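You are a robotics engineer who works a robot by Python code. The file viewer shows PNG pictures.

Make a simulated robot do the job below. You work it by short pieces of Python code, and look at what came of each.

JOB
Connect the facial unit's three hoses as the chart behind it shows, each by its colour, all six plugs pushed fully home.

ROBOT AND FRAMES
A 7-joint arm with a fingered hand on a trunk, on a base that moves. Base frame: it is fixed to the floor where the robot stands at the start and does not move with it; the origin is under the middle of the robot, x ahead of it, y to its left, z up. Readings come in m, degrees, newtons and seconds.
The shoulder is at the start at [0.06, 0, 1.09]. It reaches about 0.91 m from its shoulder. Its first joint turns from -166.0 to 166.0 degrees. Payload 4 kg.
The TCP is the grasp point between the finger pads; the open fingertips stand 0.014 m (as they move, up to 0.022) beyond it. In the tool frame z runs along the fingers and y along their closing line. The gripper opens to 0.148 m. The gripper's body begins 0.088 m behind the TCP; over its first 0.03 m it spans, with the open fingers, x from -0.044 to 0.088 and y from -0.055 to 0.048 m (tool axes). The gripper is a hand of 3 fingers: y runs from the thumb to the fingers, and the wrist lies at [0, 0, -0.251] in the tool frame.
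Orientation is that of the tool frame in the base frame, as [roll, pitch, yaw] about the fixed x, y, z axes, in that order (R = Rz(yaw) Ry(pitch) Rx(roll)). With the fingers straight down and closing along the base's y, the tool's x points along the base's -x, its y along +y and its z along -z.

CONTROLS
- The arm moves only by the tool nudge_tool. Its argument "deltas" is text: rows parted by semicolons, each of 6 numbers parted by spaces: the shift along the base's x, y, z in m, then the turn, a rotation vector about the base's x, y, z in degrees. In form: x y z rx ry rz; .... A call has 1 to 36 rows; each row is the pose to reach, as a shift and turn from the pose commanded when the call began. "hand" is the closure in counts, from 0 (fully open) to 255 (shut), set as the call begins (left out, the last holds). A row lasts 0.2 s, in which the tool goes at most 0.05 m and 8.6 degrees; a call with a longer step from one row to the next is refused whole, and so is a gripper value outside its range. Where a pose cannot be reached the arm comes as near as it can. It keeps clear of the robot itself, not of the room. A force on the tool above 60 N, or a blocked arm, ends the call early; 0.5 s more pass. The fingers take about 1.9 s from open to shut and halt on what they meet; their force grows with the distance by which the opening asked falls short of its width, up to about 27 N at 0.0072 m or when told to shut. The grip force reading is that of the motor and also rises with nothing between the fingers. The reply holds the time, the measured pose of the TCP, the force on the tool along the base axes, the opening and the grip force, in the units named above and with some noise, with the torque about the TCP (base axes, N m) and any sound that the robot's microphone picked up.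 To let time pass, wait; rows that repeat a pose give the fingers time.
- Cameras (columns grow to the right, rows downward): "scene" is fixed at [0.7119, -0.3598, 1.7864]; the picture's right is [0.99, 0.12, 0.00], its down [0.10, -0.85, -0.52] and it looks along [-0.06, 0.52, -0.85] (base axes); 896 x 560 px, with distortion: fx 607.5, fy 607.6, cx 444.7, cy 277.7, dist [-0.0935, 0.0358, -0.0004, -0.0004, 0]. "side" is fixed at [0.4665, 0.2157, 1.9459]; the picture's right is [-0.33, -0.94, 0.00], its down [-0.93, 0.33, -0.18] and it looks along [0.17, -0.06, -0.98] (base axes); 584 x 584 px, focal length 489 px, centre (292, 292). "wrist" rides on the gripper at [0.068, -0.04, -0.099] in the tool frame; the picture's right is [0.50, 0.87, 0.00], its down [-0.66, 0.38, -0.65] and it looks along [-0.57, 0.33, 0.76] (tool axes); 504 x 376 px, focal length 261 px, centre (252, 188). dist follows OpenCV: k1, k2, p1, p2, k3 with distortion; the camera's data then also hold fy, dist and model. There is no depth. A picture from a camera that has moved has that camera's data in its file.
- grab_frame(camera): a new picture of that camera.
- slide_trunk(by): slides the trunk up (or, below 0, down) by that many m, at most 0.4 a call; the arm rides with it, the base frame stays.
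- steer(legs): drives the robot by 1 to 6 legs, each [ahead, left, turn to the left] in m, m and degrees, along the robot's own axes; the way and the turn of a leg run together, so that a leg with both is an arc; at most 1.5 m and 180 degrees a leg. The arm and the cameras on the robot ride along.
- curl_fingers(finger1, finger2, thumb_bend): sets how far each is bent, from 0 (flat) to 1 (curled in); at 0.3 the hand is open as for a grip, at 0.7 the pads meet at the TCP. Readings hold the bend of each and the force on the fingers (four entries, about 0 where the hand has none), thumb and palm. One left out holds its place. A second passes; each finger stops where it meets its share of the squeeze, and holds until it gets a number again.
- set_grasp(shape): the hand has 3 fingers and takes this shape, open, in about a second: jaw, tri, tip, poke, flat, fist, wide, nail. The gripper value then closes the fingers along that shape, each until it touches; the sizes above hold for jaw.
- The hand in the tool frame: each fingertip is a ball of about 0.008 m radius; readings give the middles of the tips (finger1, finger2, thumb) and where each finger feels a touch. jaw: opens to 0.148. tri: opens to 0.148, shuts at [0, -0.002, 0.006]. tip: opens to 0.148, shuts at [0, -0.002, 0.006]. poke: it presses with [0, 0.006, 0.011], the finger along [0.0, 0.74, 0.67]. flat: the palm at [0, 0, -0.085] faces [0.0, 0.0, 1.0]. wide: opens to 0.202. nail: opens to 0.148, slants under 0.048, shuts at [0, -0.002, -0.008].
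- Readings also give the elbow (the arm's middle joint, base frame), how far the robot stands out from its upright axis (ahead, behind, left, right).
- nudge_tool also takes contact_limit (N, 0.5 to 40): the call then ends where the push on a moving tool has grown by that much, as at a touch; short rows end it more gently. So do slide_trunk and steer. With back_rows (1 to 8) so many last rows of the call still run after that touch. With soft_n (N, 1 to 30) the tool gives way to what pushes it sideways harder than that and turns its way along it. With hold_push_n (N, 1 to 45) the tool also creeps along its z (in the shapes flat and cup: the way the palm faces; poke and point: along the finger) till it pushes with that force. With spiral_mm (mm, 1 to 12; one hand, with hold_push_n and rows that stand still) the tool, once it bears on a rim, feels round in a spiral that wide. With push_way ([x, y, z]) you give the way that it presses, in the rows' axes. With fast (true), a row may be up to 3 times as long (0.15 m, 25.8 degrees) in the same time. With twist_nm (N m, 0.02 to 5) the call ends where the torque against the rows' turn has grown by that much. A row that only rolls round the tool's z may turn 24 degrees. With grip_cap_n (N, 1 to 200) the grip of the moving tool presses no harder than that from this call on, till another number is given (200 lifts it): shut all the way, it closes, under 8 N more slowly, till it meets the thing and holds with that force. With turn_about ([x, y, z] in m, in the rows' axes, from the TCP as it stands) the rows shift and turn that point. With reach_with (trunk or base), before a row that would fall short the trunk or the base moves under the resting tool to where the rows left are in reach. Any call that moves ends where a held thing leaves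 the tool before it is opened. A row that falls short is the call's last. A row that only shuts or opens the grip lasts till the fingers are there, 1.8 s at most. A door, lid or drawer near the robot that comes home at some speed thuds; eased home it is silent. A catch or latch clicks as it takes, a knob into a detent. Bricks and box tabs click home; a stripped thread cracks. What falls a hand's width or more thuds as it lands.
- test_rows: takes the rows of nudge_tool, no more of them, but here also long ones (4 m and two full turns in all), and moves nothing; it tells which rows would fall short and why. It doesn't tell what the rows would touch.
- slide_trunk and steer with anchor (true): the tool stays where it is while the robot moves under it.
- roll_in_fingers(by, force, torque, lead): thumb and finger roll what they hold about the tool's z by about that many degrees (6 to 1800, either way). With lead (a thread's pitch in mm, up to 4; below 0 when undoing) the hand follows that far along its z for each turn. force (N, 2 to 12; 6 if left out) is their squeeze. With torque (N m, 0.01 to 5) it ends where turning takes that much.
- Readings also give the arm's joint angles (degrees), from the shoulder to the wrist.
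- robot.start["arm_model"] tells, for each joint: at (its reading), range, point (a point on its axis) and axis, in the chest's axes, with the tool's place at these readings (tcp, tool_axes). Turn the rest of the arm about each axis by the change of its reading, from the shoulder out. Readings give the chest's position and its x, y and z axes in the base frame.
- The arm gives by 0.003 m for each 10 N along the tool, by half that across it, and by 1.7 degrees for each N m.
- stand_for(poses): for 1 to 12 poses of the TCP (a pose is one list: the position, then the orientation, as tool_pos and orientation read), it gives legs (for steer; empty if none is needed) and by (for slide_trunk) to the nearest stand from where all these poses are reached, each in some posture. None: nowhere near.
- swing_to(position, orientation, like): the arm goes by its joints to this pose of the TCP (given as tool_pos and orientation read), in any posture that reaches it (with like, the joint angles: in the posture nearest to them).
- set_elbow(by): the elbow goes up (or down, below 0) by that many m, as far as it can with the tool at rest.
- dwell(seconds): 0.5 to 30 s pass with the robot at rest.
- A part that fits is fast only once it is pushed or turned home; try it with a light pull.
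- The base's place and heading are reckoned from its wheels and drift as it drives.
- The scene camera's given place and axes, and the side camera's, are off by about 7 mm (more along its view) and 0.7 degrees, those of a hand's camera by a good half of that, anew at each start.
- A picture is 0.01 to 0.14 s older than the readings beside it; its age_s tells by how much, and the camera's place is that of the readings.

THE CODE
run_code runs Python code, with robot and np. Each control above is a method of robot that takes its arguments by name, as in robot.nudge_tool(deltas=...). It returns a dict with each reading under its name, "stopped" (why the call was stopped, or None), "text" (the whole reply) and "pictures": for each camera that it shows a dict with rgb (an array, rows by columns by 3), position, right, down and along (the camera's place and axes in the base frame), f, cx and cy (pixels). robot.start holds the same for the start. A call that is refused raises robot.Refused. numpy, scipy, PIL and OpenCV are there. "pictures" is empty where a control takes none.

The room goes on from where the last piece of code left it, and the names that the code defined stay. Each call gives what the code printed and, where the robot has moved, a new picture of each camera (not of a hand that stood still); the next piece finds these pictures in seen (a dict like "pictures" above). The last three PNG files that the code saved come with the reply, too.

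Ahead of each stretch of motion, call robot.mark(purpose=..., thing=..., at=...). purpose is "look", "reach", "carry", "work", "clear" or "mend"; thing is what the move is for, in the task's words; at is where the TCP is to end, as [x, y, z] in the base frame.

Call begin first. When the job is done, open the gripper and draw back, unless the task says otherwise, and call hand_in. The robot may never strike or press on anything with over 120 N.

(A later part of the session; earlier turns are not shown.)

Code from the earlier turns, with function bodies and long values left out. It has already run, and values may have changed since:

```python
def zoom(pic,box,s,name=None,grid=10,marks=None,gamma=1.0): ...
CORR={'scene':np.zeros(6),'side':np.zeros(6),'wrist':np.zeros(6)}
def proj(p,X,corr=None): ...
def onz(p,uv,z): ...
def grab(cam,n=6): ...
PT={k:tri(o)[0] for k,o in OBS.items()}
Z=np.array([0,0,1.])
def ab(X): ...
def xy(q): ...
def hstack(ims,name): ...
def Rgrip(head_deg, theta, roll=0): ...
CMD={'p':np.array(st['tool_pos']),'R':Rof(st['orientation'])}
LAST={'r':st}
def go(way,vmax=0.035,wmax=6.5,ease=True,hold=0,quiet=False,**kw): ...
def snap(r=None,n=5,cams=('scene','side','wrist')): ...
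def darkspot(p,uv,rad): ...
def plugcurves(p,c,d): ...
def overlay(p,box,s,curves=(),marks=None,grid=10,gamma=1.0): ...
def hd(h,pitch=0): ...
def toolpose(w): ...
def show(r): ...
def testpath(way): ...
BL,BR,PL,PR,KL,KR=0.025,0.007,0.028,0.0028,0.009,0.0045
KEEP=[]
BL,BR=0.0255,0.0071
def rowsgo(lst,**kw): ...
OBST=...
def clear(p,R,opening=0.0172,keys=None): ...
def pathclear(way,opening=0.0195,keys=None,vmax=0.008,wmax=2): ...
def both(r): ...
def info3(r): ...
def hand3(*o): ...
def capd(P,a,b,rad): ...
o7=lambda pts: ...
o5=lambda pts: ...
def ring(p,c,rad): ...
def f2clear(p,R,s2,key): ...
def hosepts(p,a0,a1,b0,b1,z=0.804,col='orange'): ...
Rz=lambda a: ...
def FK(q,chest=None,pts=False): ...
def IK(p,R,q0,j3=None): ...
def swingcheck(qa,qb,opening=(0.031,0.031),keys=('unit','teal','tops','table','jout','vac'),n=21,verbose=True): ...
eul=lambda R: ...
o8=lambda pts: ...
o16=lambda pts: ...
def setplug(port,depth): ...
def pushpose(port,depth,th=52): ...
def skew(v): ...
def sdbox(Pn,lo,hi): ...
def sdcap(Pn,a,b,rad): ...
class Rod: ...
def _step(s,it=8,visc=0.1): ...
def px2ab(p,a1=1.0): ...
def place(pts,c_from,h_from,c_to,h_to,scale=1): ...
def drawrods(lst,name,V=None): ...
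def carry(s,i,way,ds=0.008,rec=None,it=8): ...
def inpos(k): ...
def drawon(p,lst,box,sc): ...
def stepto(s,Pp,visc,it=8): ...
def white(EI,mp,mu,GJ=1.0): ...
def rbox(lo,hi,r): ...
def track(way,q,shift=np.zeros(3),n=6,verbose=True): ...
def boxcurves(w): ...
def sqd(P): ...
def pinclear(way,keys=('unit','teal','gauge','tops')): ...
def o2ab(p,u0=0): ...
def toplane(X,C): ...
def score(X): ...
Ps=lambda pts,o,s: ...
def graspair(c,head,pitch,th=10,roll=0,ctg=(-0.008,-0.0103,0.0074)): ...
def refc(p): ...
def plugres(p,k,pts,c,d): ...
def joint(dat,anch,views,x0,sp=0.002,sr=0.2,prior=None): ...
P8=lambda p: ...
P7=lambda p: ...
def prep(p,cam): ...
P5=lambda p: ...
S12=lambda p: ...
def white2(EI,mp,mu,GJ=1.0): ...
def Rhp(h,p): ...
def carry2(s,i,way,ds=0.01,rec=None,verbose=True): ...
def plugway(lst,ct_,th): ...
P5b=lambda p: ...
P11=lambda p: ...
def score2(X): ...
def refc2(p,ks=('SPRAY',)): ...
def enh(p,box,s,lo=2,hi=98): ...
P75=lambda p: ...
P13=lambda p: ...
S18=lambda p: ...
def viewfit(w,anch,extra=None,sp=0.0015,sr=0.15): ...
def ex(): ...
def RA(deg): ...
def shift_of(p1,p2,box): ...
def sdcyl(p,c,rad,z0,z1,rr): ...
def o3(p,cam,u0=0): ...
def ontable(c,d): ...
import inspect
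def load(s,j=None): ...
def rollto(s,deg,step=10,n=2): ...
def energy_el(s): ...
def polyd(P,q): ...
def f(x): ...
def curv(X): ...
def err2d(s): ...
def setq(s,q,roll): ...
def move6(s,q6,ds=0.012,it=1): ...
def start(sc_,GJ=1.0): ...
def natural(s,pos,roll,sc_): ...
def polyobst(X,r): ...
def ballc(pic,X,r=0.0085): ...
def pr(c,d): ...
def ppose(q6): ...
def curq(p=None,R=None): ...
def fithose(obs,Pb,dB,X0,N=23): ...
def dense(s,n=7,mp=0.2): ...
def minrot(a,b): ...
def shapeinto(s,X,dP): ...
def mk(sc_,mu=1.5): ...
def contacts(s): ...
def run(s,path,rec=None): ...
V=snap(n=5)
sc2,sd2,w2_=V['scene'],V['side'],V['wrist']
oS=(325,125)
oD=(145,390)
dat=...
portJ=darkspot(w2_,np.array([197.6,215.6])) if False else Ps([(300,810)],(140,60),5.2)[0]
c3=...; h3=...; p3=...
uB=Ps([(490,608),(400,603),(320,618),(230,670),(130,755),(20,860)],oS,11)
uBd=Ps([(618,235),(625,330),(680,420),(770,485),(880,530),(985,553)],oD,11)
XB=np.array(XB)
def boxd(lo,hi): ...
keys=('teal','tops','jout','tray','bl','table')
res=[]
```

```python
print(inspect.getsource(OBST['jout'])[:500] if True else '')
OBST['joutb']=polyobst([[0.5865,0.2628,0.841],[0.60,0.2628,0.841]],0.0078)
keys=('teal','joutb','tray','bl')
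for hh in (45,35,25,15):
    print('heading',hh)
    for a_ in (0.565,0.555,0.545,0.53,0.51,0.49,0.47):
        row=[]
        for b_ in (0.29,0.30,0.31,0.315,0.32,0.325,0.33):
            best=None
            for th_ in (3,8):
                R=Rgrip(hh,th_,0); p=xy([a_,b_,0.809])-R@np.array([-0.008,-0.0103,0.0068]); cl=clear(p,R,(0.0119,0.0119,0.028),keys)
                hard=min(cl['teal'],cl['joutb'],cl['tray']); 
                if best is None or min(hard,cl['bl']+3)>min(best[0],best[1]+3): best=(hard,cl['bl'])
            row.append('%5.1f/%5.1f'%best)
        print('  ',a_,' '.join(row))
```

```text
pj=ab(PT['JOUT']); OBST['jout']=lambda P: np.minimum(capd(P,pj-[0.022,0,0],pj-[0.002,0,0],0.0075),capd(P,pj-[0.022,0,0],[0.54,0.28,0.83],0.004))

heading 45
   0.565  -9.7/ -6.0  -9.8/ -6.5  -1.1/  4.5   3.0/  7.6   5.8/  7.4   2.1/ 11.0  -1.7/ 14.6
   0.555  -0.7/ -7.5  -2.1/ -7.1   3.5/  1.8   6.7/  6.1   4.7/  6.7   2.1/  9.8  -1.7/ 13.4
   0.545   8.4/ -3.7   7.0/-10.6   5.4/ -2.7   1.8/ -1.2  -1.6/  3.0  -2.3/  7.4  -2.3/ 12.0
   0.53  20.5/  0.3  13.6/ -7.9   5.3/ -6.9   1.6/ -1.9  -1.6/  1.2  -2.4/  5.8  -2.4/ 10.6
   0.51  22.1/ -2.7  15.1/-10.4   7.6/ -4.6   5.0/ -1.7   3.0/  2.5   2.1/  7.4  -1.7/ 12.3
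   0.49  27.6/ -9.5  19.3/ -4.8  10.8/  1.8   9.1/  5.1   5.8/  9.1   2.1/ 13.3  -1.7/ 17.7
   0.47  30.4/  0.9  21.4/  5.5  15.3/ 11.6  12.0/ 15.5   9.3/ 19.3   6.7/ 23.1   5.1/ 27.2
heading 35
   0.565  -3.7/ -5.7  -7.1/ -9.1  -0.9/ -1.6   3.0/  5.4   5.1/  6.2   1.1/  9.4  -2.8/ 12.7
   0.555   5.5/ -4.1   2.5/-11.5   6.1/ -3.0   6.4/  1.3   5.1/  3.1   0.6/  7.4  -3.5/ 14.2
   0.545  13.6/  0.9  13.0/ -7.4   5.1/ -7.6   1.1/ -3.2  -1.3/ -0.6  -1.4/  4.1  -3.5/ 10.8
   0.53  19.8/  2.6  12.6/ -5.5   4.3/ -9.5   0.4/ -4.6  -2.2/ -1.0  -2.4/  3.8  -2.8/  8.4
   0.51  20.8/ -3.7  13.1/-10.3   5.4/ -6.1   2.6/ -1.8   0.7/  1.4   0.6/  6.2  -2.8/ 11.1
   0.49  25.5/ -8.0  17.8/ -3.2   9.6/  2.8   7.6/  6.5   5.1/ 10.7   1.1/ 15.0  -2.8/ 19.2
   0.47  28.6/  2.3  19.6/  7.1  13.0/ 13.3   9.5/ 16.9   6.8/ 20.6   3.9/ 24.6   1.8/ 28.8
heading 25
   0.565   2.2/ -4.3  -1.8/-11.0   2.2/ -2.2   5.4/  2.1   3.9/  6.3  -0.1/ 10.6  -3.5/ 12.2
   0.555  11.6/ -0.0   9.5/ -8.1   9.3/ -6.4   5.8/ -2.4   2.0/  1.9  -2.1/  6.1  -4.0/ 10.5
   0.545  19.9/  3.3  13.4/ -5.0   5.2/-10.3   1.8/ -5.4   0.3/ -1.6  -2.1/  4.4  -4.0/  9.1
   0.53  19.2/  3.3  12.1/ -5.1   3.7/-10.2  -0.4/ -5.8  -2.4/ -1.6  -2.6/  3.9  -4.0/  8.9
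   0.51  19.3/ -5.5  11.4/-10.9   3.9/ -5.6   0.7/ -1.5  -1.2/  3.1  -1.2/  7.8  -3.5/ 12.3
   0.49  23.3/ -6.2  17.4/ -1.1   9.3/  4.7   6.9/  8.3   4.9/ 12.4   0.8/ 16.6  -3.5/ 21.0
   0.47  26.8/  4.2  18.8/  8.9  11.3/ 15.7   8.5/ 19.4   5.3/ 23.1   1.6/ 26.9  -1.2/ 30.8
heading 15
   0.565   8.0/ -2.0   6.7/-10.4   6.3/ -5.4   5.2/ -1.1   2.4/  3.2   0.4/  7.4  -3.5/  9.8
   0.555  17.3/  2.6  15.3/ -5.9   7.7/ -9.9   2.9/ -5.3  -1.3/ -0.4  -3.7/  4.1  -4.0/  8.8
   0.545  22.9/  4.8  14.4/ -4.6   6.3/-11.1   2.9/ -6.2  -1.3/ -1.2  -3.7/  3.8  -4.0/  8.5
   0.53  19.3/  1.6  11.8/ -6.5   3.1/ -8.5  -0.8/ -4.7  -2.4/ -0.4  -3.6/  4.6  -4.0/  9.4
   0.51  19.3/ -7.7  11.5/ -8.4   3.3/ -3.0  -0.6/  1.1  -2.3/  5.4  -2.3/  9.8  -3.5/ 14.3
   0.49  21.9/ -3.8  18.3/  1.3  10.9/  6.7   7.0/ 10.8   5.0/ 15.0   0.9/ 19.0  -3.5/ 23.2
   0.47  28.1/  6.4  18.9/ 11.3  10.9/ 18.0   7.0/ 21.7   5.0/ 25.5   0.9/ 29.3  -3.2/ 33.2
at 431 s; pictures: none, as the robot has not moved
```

```python
OFFb=-CORR[id(w2_)][:3]; print(ab(OFFb))
keys=('teal','tops','joutb','tray','bl','table')
OBST['wp']=polyobst([ab(c3-hd(h3,p3)*0.009),ab(c3+hd(h3,p3)*0.009)],0.0071)
for th_ in (0,3,6):
    R=Rgrip(43,th_,0)
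    pT=xy([0.5692,0.3321,0.8096])-R@np.array([-0.0185,-0.0106,0.0066])
    pS=xy([0.562,0.318,0.8096])-R@np.array([-0.008,-0.0106,0.0066])
    print(th_,'temp',ab(pT).round(4),clear(pT,R,(0.0119,0.0119,0.029),keys)); print('   std',ab(pS).round(4),clear(pS,R,(0.0119,0.0119,0.029),keys))
    pD=pT+xy([-0.0072,-0.0141,0]); print('   drag',clear(pD,R,(0.0119,0.0119,0.022),keys),clear(pD,R,(0.0119,0.0119,0.029),keys))
RT=Rgrip(43,3,0); pT=xy([0.5692,0.3321,0.8096])-RT@np.array([-0.0185,-0.0106,0.0066])
way=[(pT+Z*0.028,RT)]
print(pathclear(way,(0.0119,0.0119,0.029),keys=keys),pathclear(way+[(pT,RT)],(0.0119,0.0119,0.029),keys=keys+('wp',)))
print(testpath(way+[(pT,RT)]))
```

```text
[ 0.0002 -0.0022  0.0002]
0 temp [0.5484 0.3272 0.8162] {'teal': 5.5, 'tops': 31.4, 'table': 1.2, 'tray': 0.3, 'bl': 16.2, 'joutb': 13.6}
   std [0.5489 0.3203 0.8162] {'teal': 5.0, 'tops': 30.9, 'table': 1.2, 'tray': 4.6, 'bl': 11.1, 'joutb': 7.6}
   drag {'teal': 14.8, 'tops': 40.5, 'table': 1.2, 'tray': 8.7, 'bl': 4.2, 'joutb': 8.9} {'teal': 12.7, 'tops': 38.4, 'table': 1.2, 'tray': 8.7, 'bl': 2.8, 'joutb': 4.8}
3 temp [0.5482 0.327  0.8152] {'teal': 7.5, 'tops': 33.4, 'table': -0.3, 'tray': 0.6, 'bl': 13.7, 'joutb': 12.3}
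   std [0.5487 0.3201 0.8158] {'teal': 7.0, 'tops': 32.8, 'table': 0.2, 'tray': 5.5, 'bl': 9.2, 'joutb': 6.6}
   drag {'teal': 16.8, 'tops': 42.6, 'table': -0.3, 'tray': 8.6, 'bl': 2.5, 'joutb': 8.6} {'teal': 14.7, 'tops': 40.5, 'table': -0.3, 'tray': 8.6, 'bl': 1.1, 'joutb': 4.5}
6 temp [0.548  0.3268 0.8142] {'teal': 9.5, 'tops': 35.5, 'table': -1.8, 'tray': 0.8, 'bl': 11.2, 'joutb': 11.3}
   std [0.5484 0.3199 0.8153] {'teal': 9.0, 'tops': 34.8, 'table': -0.7, 'tray': 6.3, 'bl': 7.2, 'joutb': 5.7}
   drag {'teal': 18.8, 'tops': 44.6, 'table': -1.8, 'tray': 8.4, 'bl': 0.8, 'joutb': 8.5} {'teal': 16.7, 'tops': 42.5, 'table': -1.8, 'tray': 8.4, 'bl': -0.5, 'joutb': 4.4}
{'teal': 10.2, 'tops': 32.5, 'table': 27.7, 'tray': 19.8, 'bl': 17.5, 'joutb': 18.3} {'teal': 7.5, 'tops': 32.5, 'table': -0.3, 'wp': 1.6, 'tray': 0.6, 'bl': 13.7, 'joutb': 12.3}
every row is in reach
at 431 s; pictures: scene, wrist, side
```

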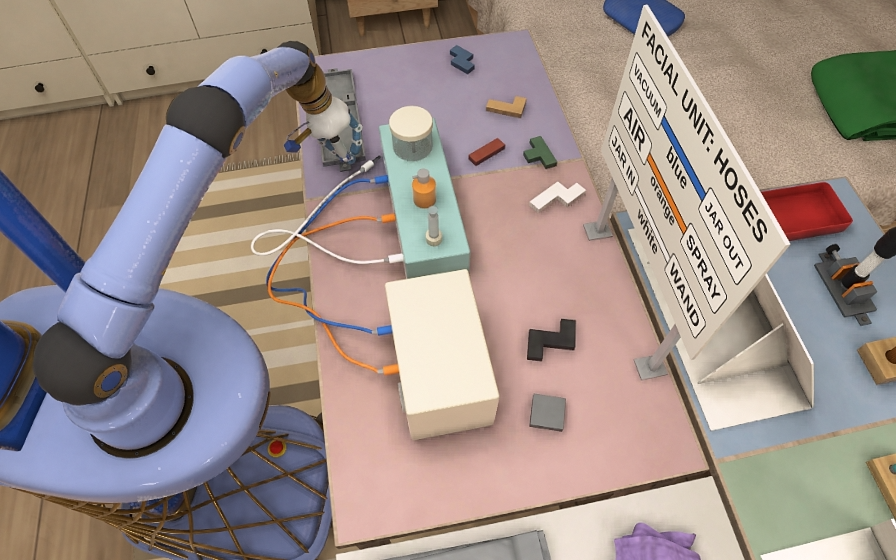

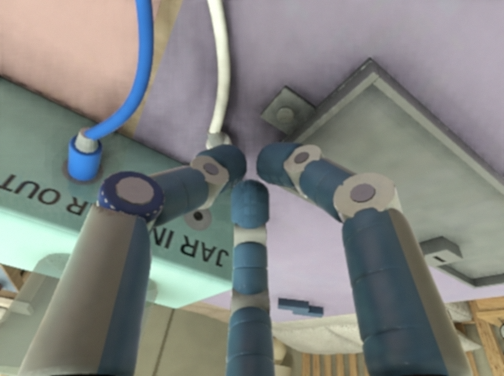

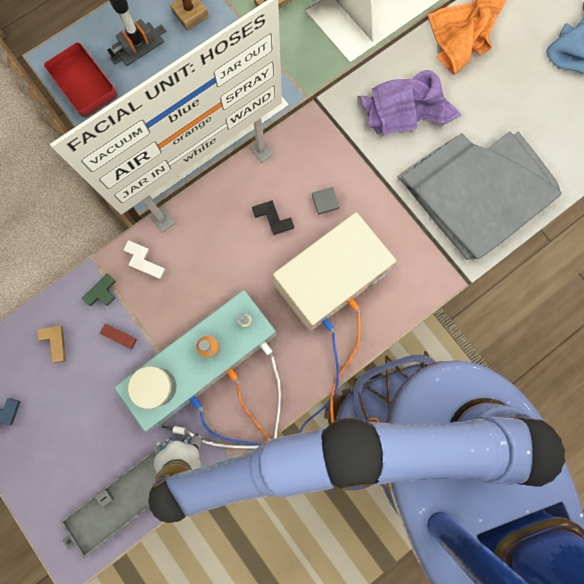

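```python
RT=Rgrip(43,2,0); pT=xy([0.5482,0.327,0.818])+OFFb
robot.mark(purpose='mend',thing='second plug of the white hose, lying by the tray',at=[float(v) for v in pT])
r=robot.curl_fingers(thumb_bend=0.585); LAST['r']=r
r=go([(pT+Z*0.024,RT)],vmax=0.01,wmax=7,hold=1)
V=snap(n=4); w=V['wrist']; CORR[id(w)]=CORR[id(w2_)].copy(); KEEP.append(w)
def traycurves(p):
    return [proj(p,xy(np.array(q))) for q in ([[0.567,0.45,0.815],[0.567,0.3545,0.815],[0.473,0.3545,0.815]],[[0.534,0.3545,0.8045],[0.534,0.336,0.8045],[0.509,0.336,0.8045],[0.509,0.3545,0.8045]],[[0.605,0.2,0.801],[0.605,0.374,0.801]])]
overlay(w,(130,50,370,250),4,plugcurves(w,c3,hd(h3,p3))+traycurves(w)+refc2(w,('JOUT',))[:1],marks=[proj(w,PT['JIN'])],gamma=0.75).save('a.png')
```

```text
t: 433.9 | tool_pos: [0.4254, 0.475, 0.8416] | orientation: [-179.8, 2.0, -119.7] | contact_force: [0.0, 0.8, -0.3] | torque: [0.0, -0.01, 0.05] | finger_gap: 0.0224 | gripper_force: 0.1 | bend: [0.68, 0.68, 0.58] | finger forces: [0.0, 0.1, 0.0, 0.0, 0.0, 0.0] | fingertips: [[0.0106, 0.0067, 0.0055], [-0.01, 0.0049, 0.0065], [0.0001, -0.0302, 0.0055]] | joint angles: [-55.2, 68.4, 37.9, 55.6, -39.8, 64.8, -61.1]
TCP ab [0.5491 0.3241 0.8416] F ab [ 0.2419  0.7626 -0.3   ]
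at 434 s; pictures: scene, wrist, side, a.png
```

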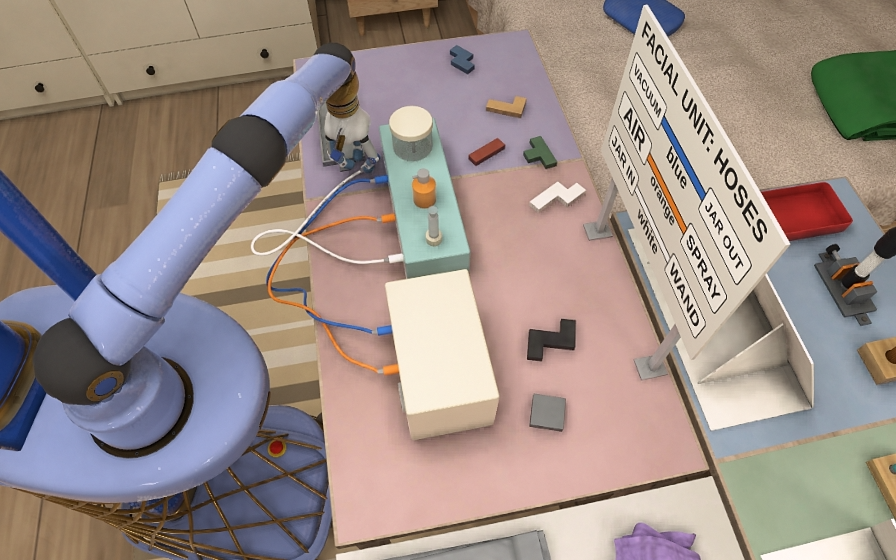

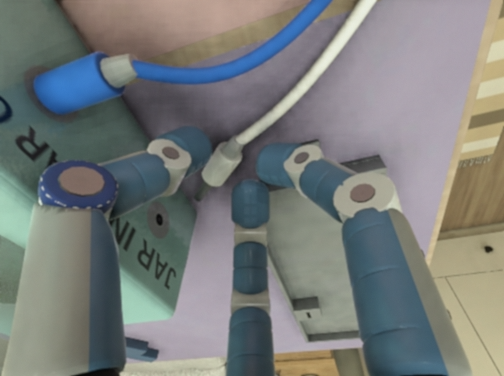

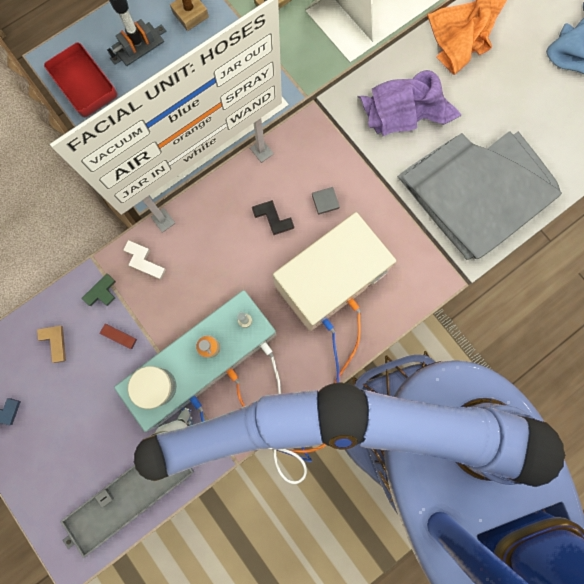

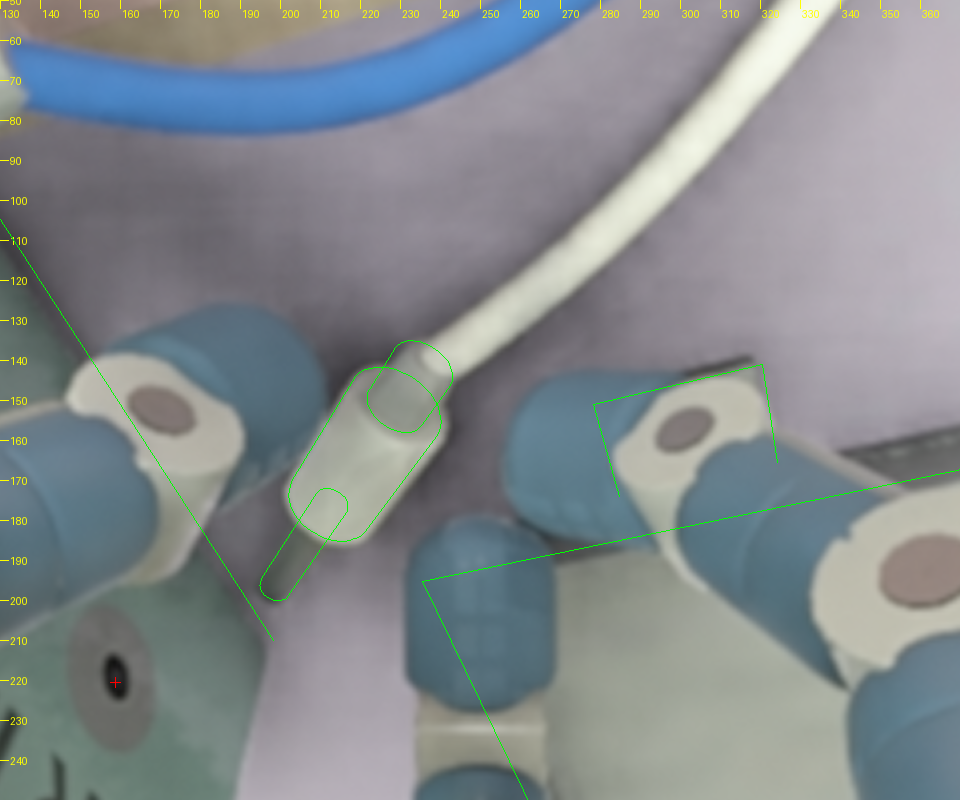

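```python
o=(130,50); w3=w
bp=Ps([(350,378),(318,432),(285,492),(295,522),(340,546),(368,533),(410,478),(448,428)],o,4)
pJ=darkspot(w3,[159,219],7); print(pJ)
c4,h4,p4=joint(dat+[(w3,'b',bp)],[(w2_,'port','JIN',[portJ]),(w3,'port','JIN',[pJ])],[w2_,w3],np.r_[ab(c3),h3,p3],sp=0.002,sr=0.15,prior=lambda c,d:np.array([((c+d*(BL/2+PL))[2]-0.0028-0.801)/0.0007]))
T1,R1=toolpose(w3); cur=R1.T@(c4-T1); print(cur,R1.T@hd(h4,p4),ab(T1))
tgt=np.array([-0.0185,-0.0108,cur[2]-0.0235]); dlt=R1@(cur-tgt); print(ab(dlt)*1000)
print(clear(T1+dlt,R1,(0.0119,0.0119,0.030),keys))
```

```text
[158.8843 219.2154]
plug [  0.5691   0.3318   0.8117  43.2889 -10.3205] sd [0.0004 0.0004 0.0006 0.6137 1.0168] rms 0.95
view [ 1.8243  2.3033 -1.0201] [-0.0027 -0.0077  0.0531]
view [ 0.7538  3.726  -0.9864] [0.0151 0.014  0.0005]
[-0.0175 -0.0106  0.0287] [-0.9767  0.0097  0.2143] [0.5483 0.3272 0.8397]
[ -0.1835  -0.0879 -23.5226]
{'teal': 7.0, 'tops': 32.8, 'table': 0.8, 'tray': 0.8, 'bl': 14.9, 'joutb': 13.1}
at 434 s; pictures: none, as the robot has not moved
```

```python
p0=CMD['p'].copy(); R0=CMD['R'].copy()
r=go([(p0+xy([-0.0002,-0.0001,-0.0207]),R0)],vmax=0.005,wmax=2,hold=1,contact_limit=3)
if not r['stopped']:
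    wq=grab('wrist',2); zoom(wq,(170,100,330,250),6,gamma=0.75).save('a.png')
    r=robot.curl_fingers(thumb_bend=0.642); LAST['r']=r; show(r); info3(r)
```

```text
t: 436.5 | tool_pos: [0.4254, 0.4736, 0.8212] | orientation: [-179.8, 2.1, -119.8] | contact_force: [-0.3, -0.5, 0.4] | torque: [0.01, 0.02, 0.03] | finger_gap: 0.0224 | gripper_force: 0.0 | bend: [0.68, 0.68, 0.58] | finger forces: [0.0, 0.0, 0.1, 0.0, 0.0, 0.0] | fingertips: [[0.0106, 0.0067, 0.0055], [-0.01, 0.0049, 0.0065], [0.0001, -0.0302, 0.0055]] | joint angles: [-55.4, 70.0, 37.1, 55.7, -40.2, 63.0, -60.9]
TCP ab [0.5487 0.3228 0.8212] F ab [-0.4371 -0.3859  0.4   ]
t: 437.5 | tool_pos: [0.4252, 0.4737, 0.8212] | orientation: [-179.8, 2.1, -119.8] | contact_force: [0.1, -0.7, 0.0] | mean force: [0.03, 0.05, 0.2] | torque: [0.04, 0.0, 0.02] | finger_gap: 0.0117 | gripper_force: 1.5 | bend: [0.68, 0.68, 0.64] | finger forces: [0.0, 0.6, 0.0, 0.0, 0.9, 0.0] | fingertips: [[0.0106, 0.0067, 0.0055], [-0.0107, 0.0056, 0.006], [0.0002, -0.0194, 0.0059]] | touch: [-, [-0.0102, -0.0006, 0.0078], [-0.0009, -0.0121, 0.0067]] | joint angles: [-55.4, 70.1, 37.1, 55.7, -40.2, 63.0, -60.9]
TCP ab [0.5485 0.323  0.8212] F ab [0.0437 0.0386 0.2   ]
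0 tip [0.5364 0.3208 0.8153] no touch
1 tip [0.5528 0.3345 0.8156] touch [0.5567 0.3296 0.8138] touch-tip tool [ 0.5 -6.2  1.8] up -1.8
2 tip [0.5617 0.3087 0.8154] touch [0.5576 0.3148 0.8146] touch-tip tool [-1.1  7.3  0.8] up -0.8
at 438 s; pictures: scene, wrist, side, a.png
```

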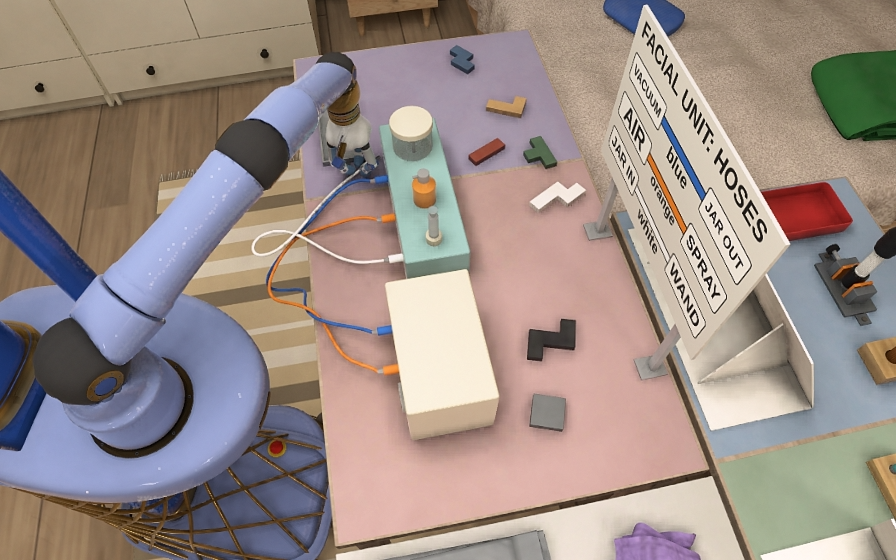

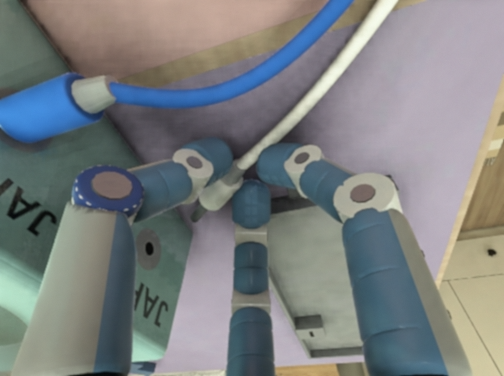

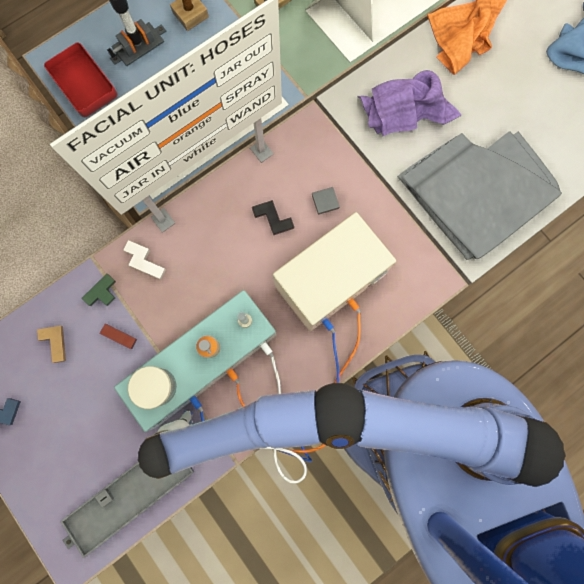

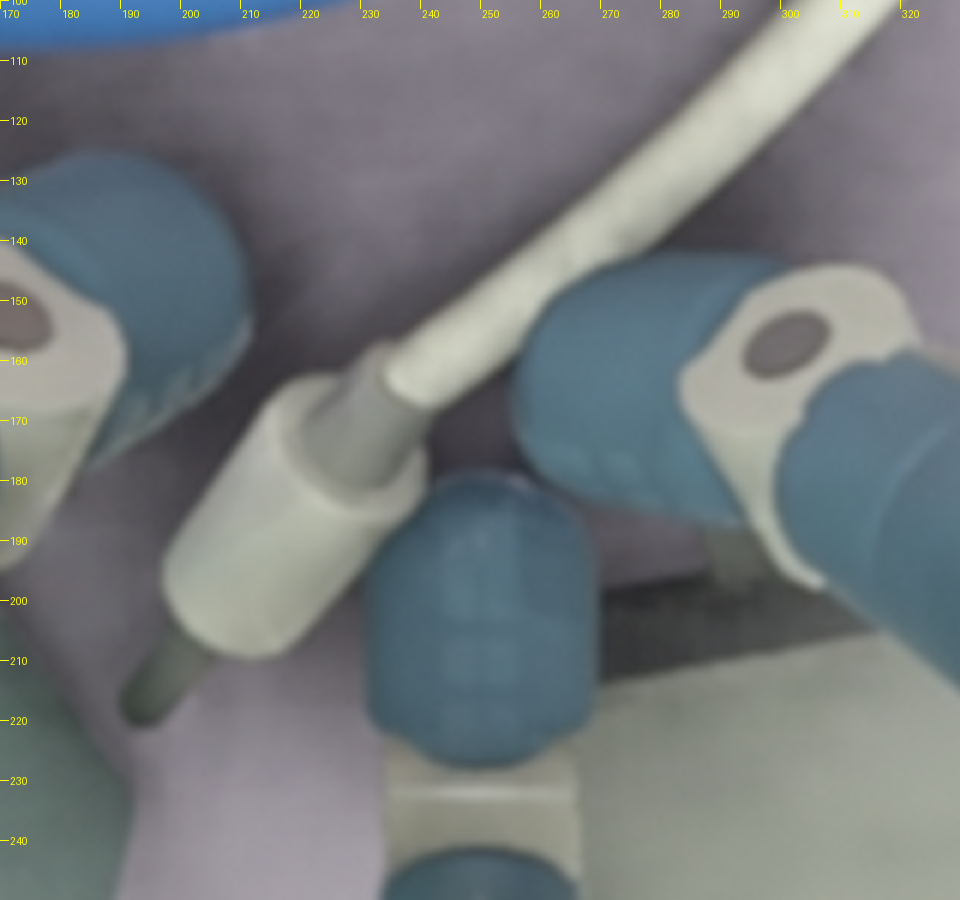

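```python
r=robot.curl_fingers(thumb_bend=0.652); LAST['r']=r; show(r); info3(r)
p0=CMD['p'].copy(); R0=CMD['R'].copy()
r=go([(p0+xy([-0.0078,-0.0135,0]),R0)],vmax=0.005,wmax=2,hold=1); info3(r)
r=robot.curl_fingers(thumb_bend=0.59); LAST['r']=r
V=snap(n=4); w=V['wrist']; CORR[id(w)]=CORR[id(w3)].copy(); KEEP.append(w)
T1,R1=toolpose(w); print(ab(T1))
overlay(w,(130,70,330,270),4.7,plugcurves(w,T1+R1@np.array([-0.0175,-0.0106,0.008]),R1@np.array([-0.9767,0.0097,0.2143]))+traycurves(w),marks=[proj(w,PT['JIN'])],gamma=0.75).save('a.png')
```

```text
t: 438.5 | tool_pos: [0.4252, 0.4736, 0.8212] | orientation: [-179.8, 2.1, -119.8] | contact_force: [-0.5, -0.5, 0.9] | mean force: [-0.22, -0.03, 0.24] | torque: [0.02, -0.03, -0.01] | finger_gap: 0.0114 | gripper_force: 2.0 | bend: [0.68, 0.68, 0.64] | finger forces: [0.0, 2.3, 0.1, 0.0, 2.5, 0.1] | fingertips: [[0.0106, 0.0067, 0.0055], [-0.0106, 0.0038, 0.0063], [0.0003, -0.0188, 0.0052]] | touch: [-, [-0.0106, -0.0017, 0.008], [-0.0006, -0.0122, 0.0068]] | joint angles: [-55.4, 70.1, 37.2, 55.7, -40.2, 63.0, -60.9]
TCP ab [0.5485 0.3229 0.8212] F ab [-0.2188  0.0379  0.24  ]
0 tip [0.5363 0.3207 0.8153] no touch
1 tip [0.5539 0.333  0.8153] touch [0.5577 0.329  0.8136] touch-tip tool [ 0.  -5.5  1.7] up -1.7
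2 tip [0.5612 0.3089 0.8161] touch [0.5574 0.3144 0.8145] touch-tip tool [-0.9  6.6  1.6] up -1.6
t: 440.1 | tool_pos: [0.4219, 0.4592, 0.8215] | orientation: [-179.8, 2.1, -119.8] | contact_force: [0.0, 0.4, 0.2] | torque: [0.05, -0.01, 0.01] | finger_gap: 0.0115 | gripper_force: 2.5 | bend: [0.68, 0.68, 0.64] | finger forces: [0.0, 2.3, 0.0, 0.1, 2.6, 0.0] | fingertips: [[0.0106, 0.0067, 0.0055], [-0.0106, 0.0038, 0.0063], [0.0003, -0.0188, 0.0052]] | touch: [-, [-0.0107, -0.0019, 0.0087], [-0.003, -0.0124, 0.0067]] | joint angles: [-53.5, 67.1, 36.8, 62.7, -40.5, 59.8, -58.8]
TCP ab [0.541  0.3101 0.8215] F ab [0.1209 0.3813 0.2   ]
0 tip [0.5288 0.308  0.8156] no touch
1 tip [0.5464 0.3202 0.8156] touch [0.5504 0.3162 0.8132] touch-tip tool [-0.1 -5.7  2.4] up -2.4
2 tip [0.5537 0.2962 0.8164] touch [0.5518 0.3032 0.815 ] touch-tip tool [-3.3  6.4  1.5] up -1.4
[0.5416 0.3128 0.8197]
at 441 s; pictures: scene, wrist, side, a.png
```

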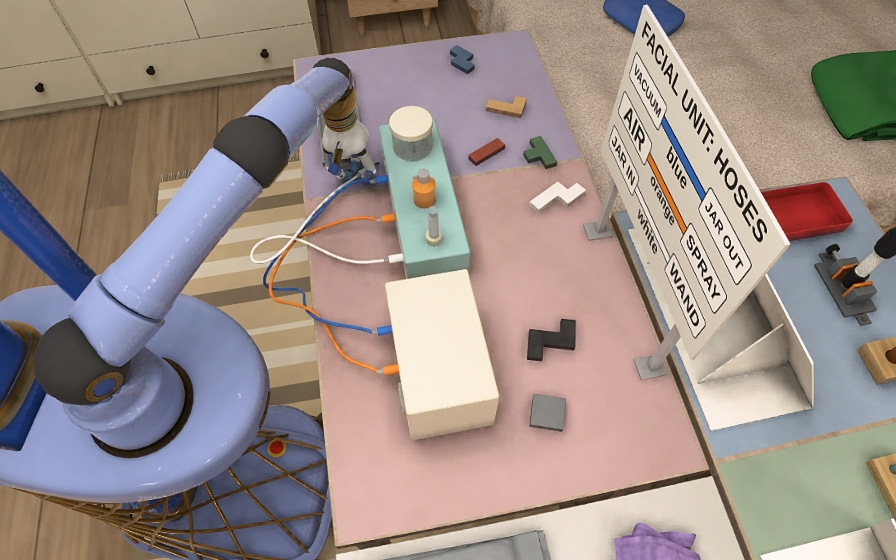

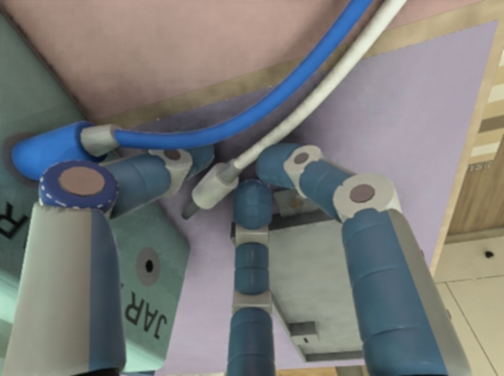

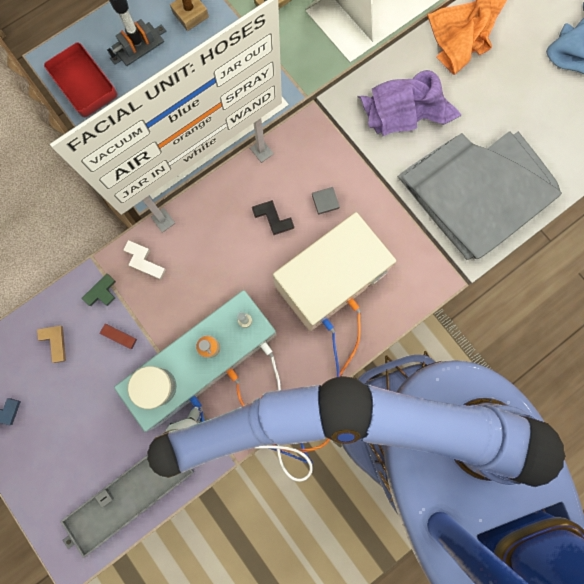

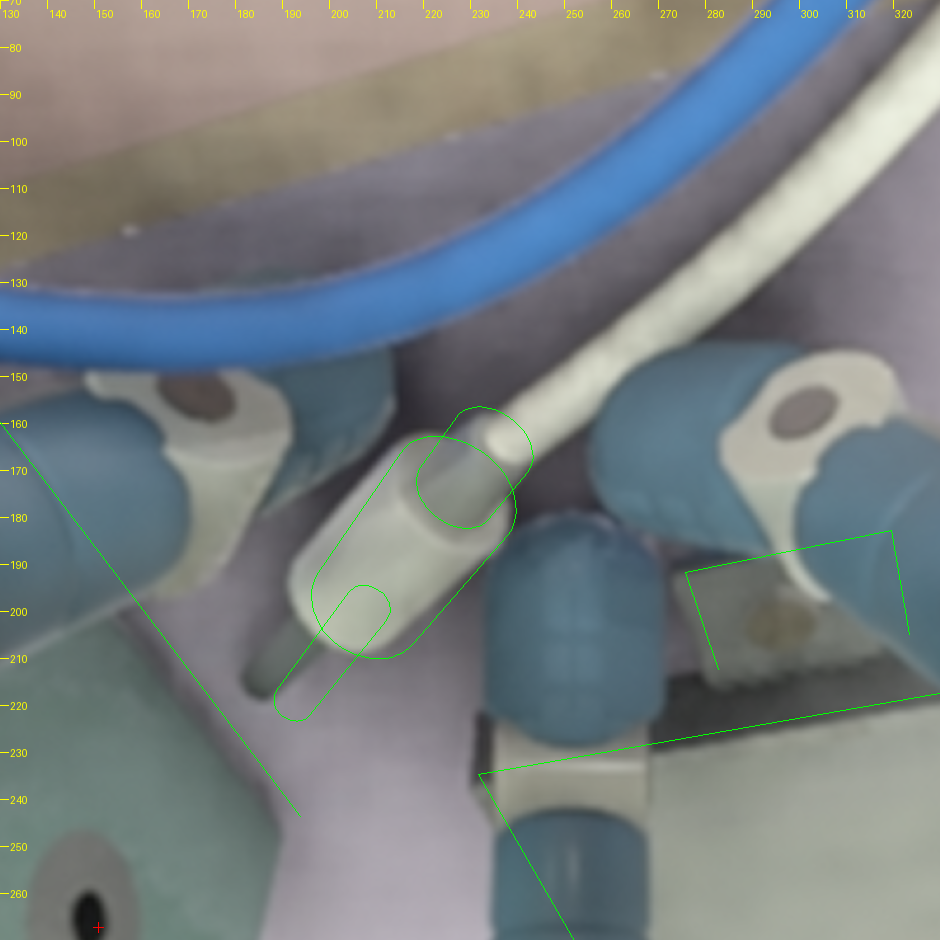

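```python
o=(130,70); w4=w
bp=Ps([(395,440),(340,500),(292,565),(296,612),(345,652),(385,645),(440,592),(500,530)],o,4.7)
pp_=Ps([(295,622),(246,672),(320,652),(280,692),(256,699)],o,4.7)
pJ=darkspot(w4,[149,265],8)
c5,h5,p5=joint([(w4,'b',bp),(w4,'p',pp_)],[(w4,'port','JIN',[pJ])],[w4],[0.562,0.315,0.811,35,-10],sp=0.002,sr=0.15,prior=lambda c,d:np.array([((c+d*(BL/2+PL))[2]-0.0028-0.801)/0.0005]))
T1,R1=toolpose(w4); cur=R1.T@(c5-T1); print(cur,R1.T@hd(h5,p5),ab(T1))
overlay(w4,(130,70,330,270),4.7,plugcurves(w4,c5,hd(h5,p5))+traycurves(w4),marks=[proj(w4,PT['JIN'])],gamma=0.75).save('a.png')
for th_ in (-3,-1,1):
    R=Rgrip(h5+1,th_,0); p=c5-R@np.array([-0.008,-0.0104,0.006]); print(th_,ab(p).round(4),ab(p-T1).round(4),clear(p,R,(0.0119,0.0119,0.029),keys))
```

```text
plug [  0.5628   0.3163   0.8137  39.9556 -13.3053] sd [0.0007 0.0008 0.0007 0.4183 0.7939] rms 1.05
view [ 0.5104  5.2169 -1.0524] [0.0245 0.0029 0.0413]
[-0.0169 -0.0131  0.0066] [-0.9631 -0.0466  0.2652] [0.5413 0.3143 0.8197]
-3 [0.5502 0.3191 0.8201] [0.0089 0.0048 0.0004] {'teal': 3.2, 'tops': 28.2, 'table': 4.6, 'tray': 7.5, 'bl': 11.0, 'joutb': 6.6}
-1 [0.55   0.319  0.8199] [0.0087 0.0046 0.0002] {'teal': 4.5, 'tops': 29.8, 'table': 4.7, 'tray': 8.2, 'bl': 10.1, 'joutb': 6.1}
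1 [0.5498 0.3188 0.8196] [ 0.0085  0.0045 -0.0001] {'teal': 5.9, 'tops': 31.2, 'table': 4.4, 'tray': 8.7, 'bl': 9.2, 'joutb': 5.6}
at 441 s; pictures: a.png
```

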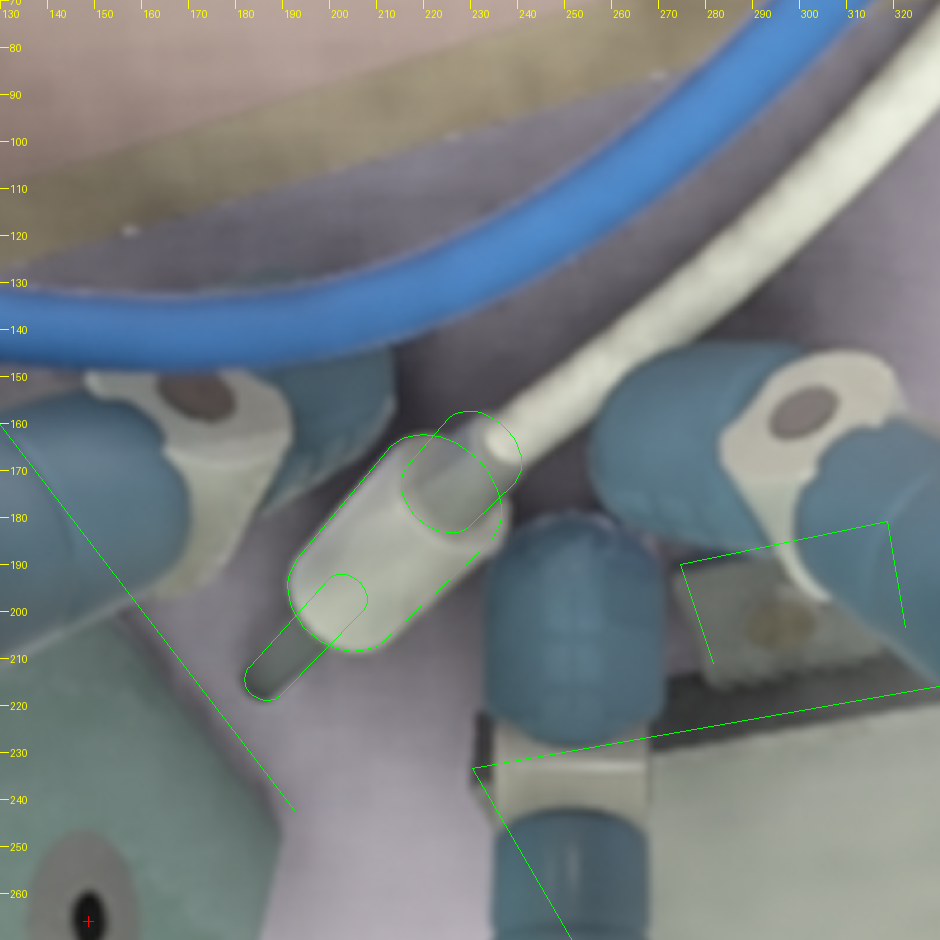

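```python
Rn=Rgrip(41.5,-1,0); Tn=c5-Rn@np.array([-0.0062,-0.0120,0.0030]); print(ab(Tn-T1)*1000,clear(Tn,Rn,(0.0119,0.0119,0.029),keys))
dR=Rn@R1.T; p0=CMD['p'].copy(); R0=CMD['R'].copy()
r=go([(p0+Tn-T1,dR@R0)],vmax=0.004,wmax=1.5,hold=1,contact_limit=3)
V=snap(n=4,cams=('wrist',)); w=V['wrist']; w5=w
T2,R2=toolpose(w)
overlay(w,(170,90,330,240),6,plugcurves(w,T2+R2@np.array([-0.0062,-0.0120,0.0030]),R2@(Rn.T@hd(h5,p5))),gamma=0.75).save('a.png')
```

```text
[ 8.9203  6.8777 -2.8565] {'teal': 4.0, 'tops': 29.9, 'table': 1.7, 'tray': 4.4, 'bl': 12.3, 'joutb': 8.0}
t: 442.5 | tool_pos: [0.4278, 0.4676, 0.8192] | orientation: [179.8, -0.4, -121.0] | contact_force: [-0.5, 0.6, 0.2] | torque: [-0.03, -0.03, 0.0] | finger_gap: 0.0206 | gripper_force: 0.0 | bend: [0.68, 0.68, 0.59] | finger forces: [0.1, 0.0, 0.0, 0.0, 0.1, 0.0] | fingertips: [[0.0106, 0.0067, 0.0055], [-0.0096, 0.006, 0.0062], [0.0003, -0.0283, 0.0062]] | joint angles: [-55.3, 71.5, 37.4, 52.9, -38.6, 66.1, -61.9]
TCP ab [0.5492 0.3164 0.8192] F ab [-0.2952  0.7231  0.2   ]
at 443 s; pictures: scene, wrist, side, a.png
```

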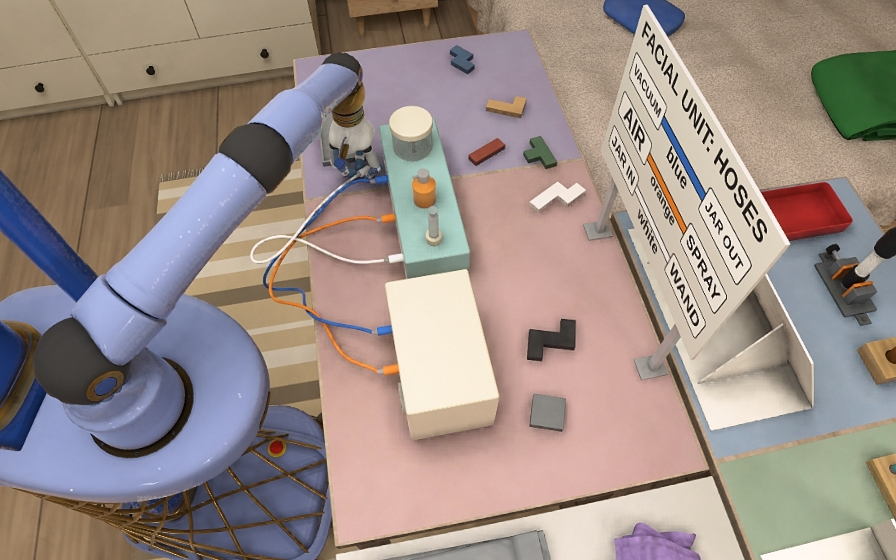

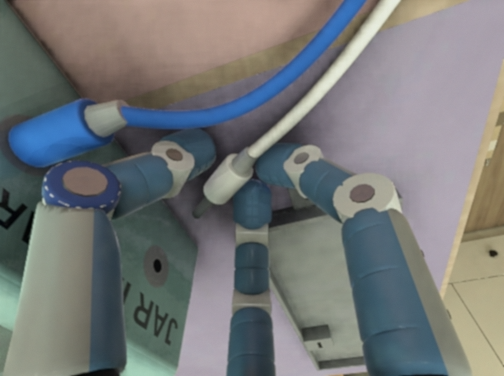

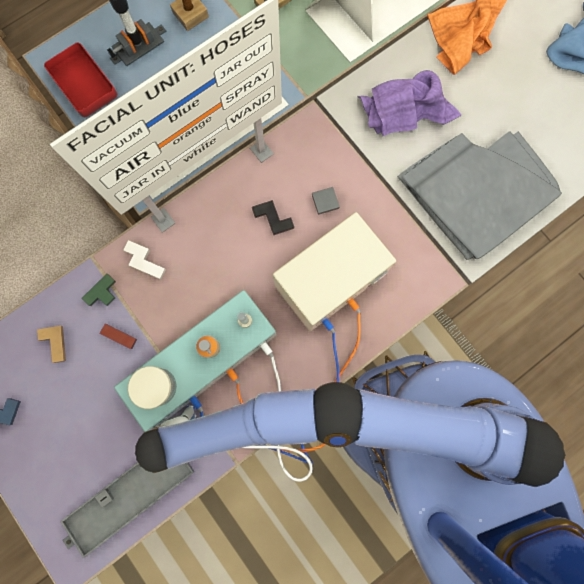

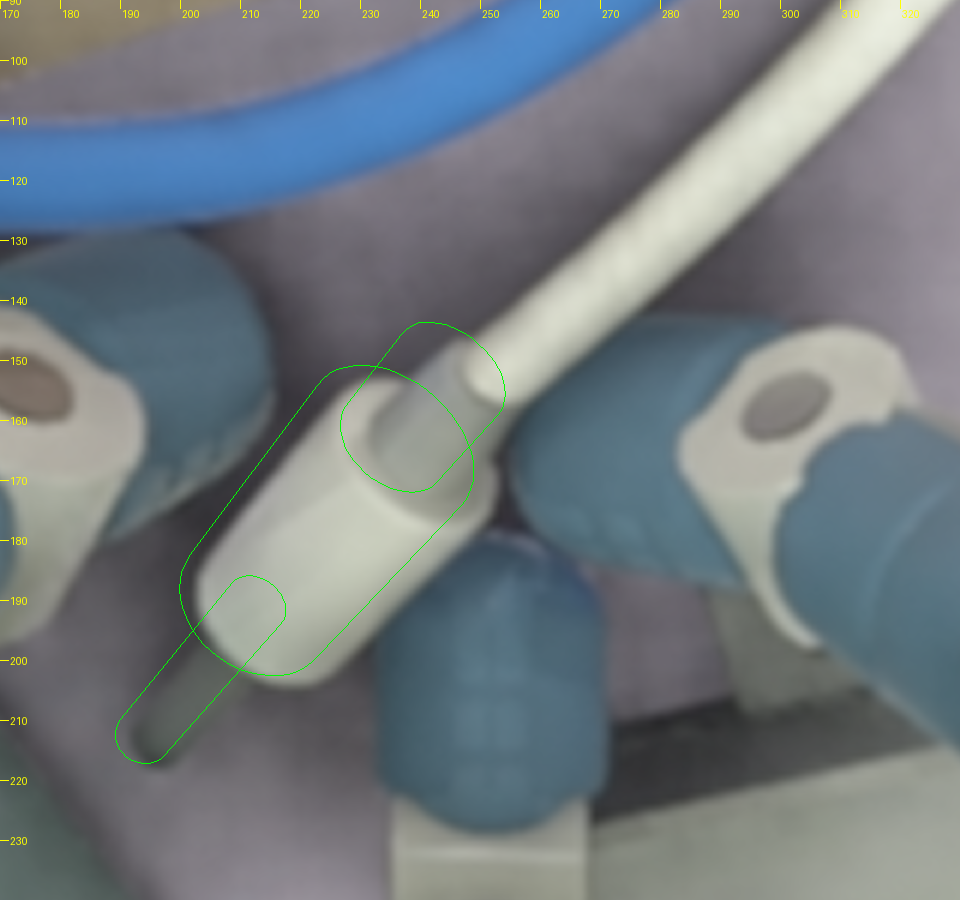

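```python
r=rowsgo([(0,0,-2.2),(0,0,-2.2)],contact_limit=3)
print(r['tool_pos'][2])
if r['tool_pos'][2]<0.8182:
    r=robot.curl_fingers(thumb_bend=0.675); LAST['r']=r; show(r); info3(r)
```

```text
t: 443.1 | tool_pos: [0.4279, 0.4681, 0.8165] | orientation: [179.8, -0.4, -121.0] | contact_force: [-0.9, -0.2, 0.6] | torque: [0.03, -0.01, -0.02] | finger_gap: 0.0206 | gripper_force: 0.1 | bend: [0.68, 0.68, 0.59] | finger forces: [0.0, 0.0, 0.1, 0.0, 0.1, 0.1] | fingertips: [[0.0106, 0.0067, 0.0055], [-0.0096, 0.006, 0.0062], [0.0003, -0.0283, 0.0062]] | joint angles: [-55.4, 71.8, 37.2, 52.7, -38.7, 66.0, -61.9]
TCP ab [0.5494 0.3168 0.8165] F ab [-0.9183  0.0815  0.6   ]
0.8165
t: 444.3 | tool_pos: [0.4275, 0.4683, 0.8169] | orientation: [179.8, -0.4, -121.0] | contact_force: [-1.3, 0.0, 1.0] | mean force: [-0.11, -0.17, 0.83] | torque: [0.0, 0.0, 0.06] | finger_gap: 0.0093 | gripper_force: 14.9 | bend: [0.67, 0.66, 0.67] | finger forces: [3.2, 10.5, 0.0, 0.0, 15.9, 0.0] | fingertips: [[0.0098, 0.0079, 0.0057], [-0.0115, 0.0087, 0.0066], [0.0002, -0.0149, 0.0059]] | touch: [[0.01, 0.0036, 0.0028], [-0.0114, 0.0044, 0.0076], [-0.0009, -0.009, 0.0055]] | joint angles: [-55.4, 71.8, 37.3, 52.8, -38.7, 65.9, -61.9]
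TCP ab [0.5491 0.3171 0.8169] F ab [-0.1563 -0.1288  0.83  ]
0 tip [0.5365 0.3165 0.8113] touch [0.5392 0.3132 0.8142] touch-tip tool [ 0.2 -4.3 -2.9] up 2.9
1 tip [0.5519 0.3312 0.8103] touch [0.5547 0.3279 0.8092] touch-tip tool [ 0.1 -4.3  1. ] up -1.0
2 tip [0.5587 0.3058 0.8109] touch [0.5557 0.3109 0.8114] touch-tip tool [-1.1  5.9 -0.4] up 0.4
at 444 s; pictures: scene, wrist, side
```

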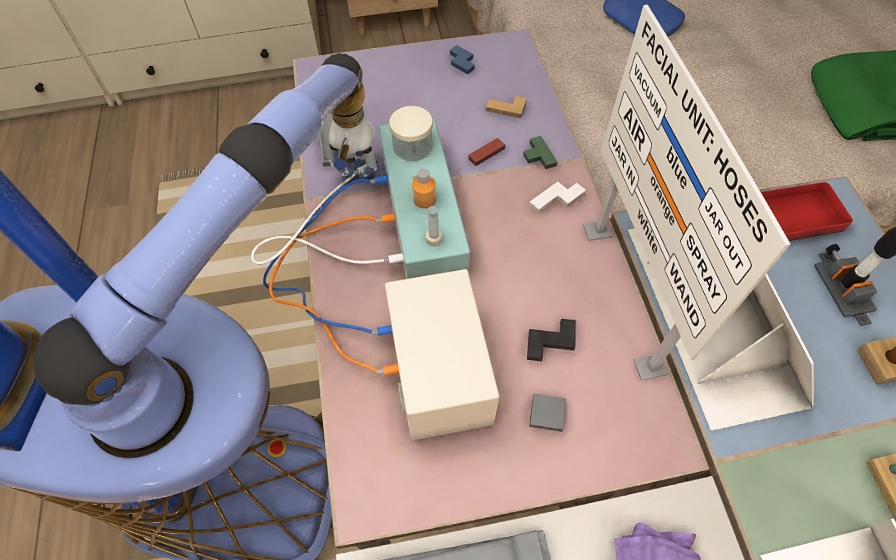

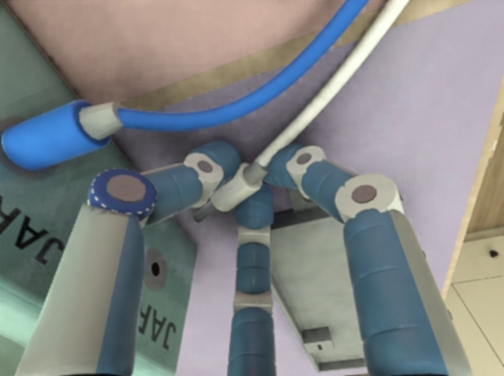

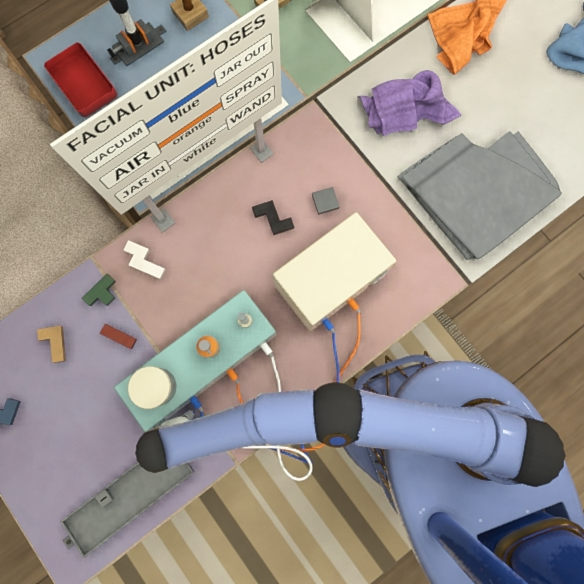

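```python
wg=prep(seen['wrist'],'wrist'); rg=LAST['r']; T1,R1=toolpose(wg)
overlay(wg,(180,120,300,240),8,plugcurves(wg,T1+R1@np.array([-0.0085,-0.0043,0.0066]),R1@np.array([-0.9846,-0.0289,0.1724])),gamma=0.7).save('a.png')
```

```text
at 444 s; pictures: a.png
```

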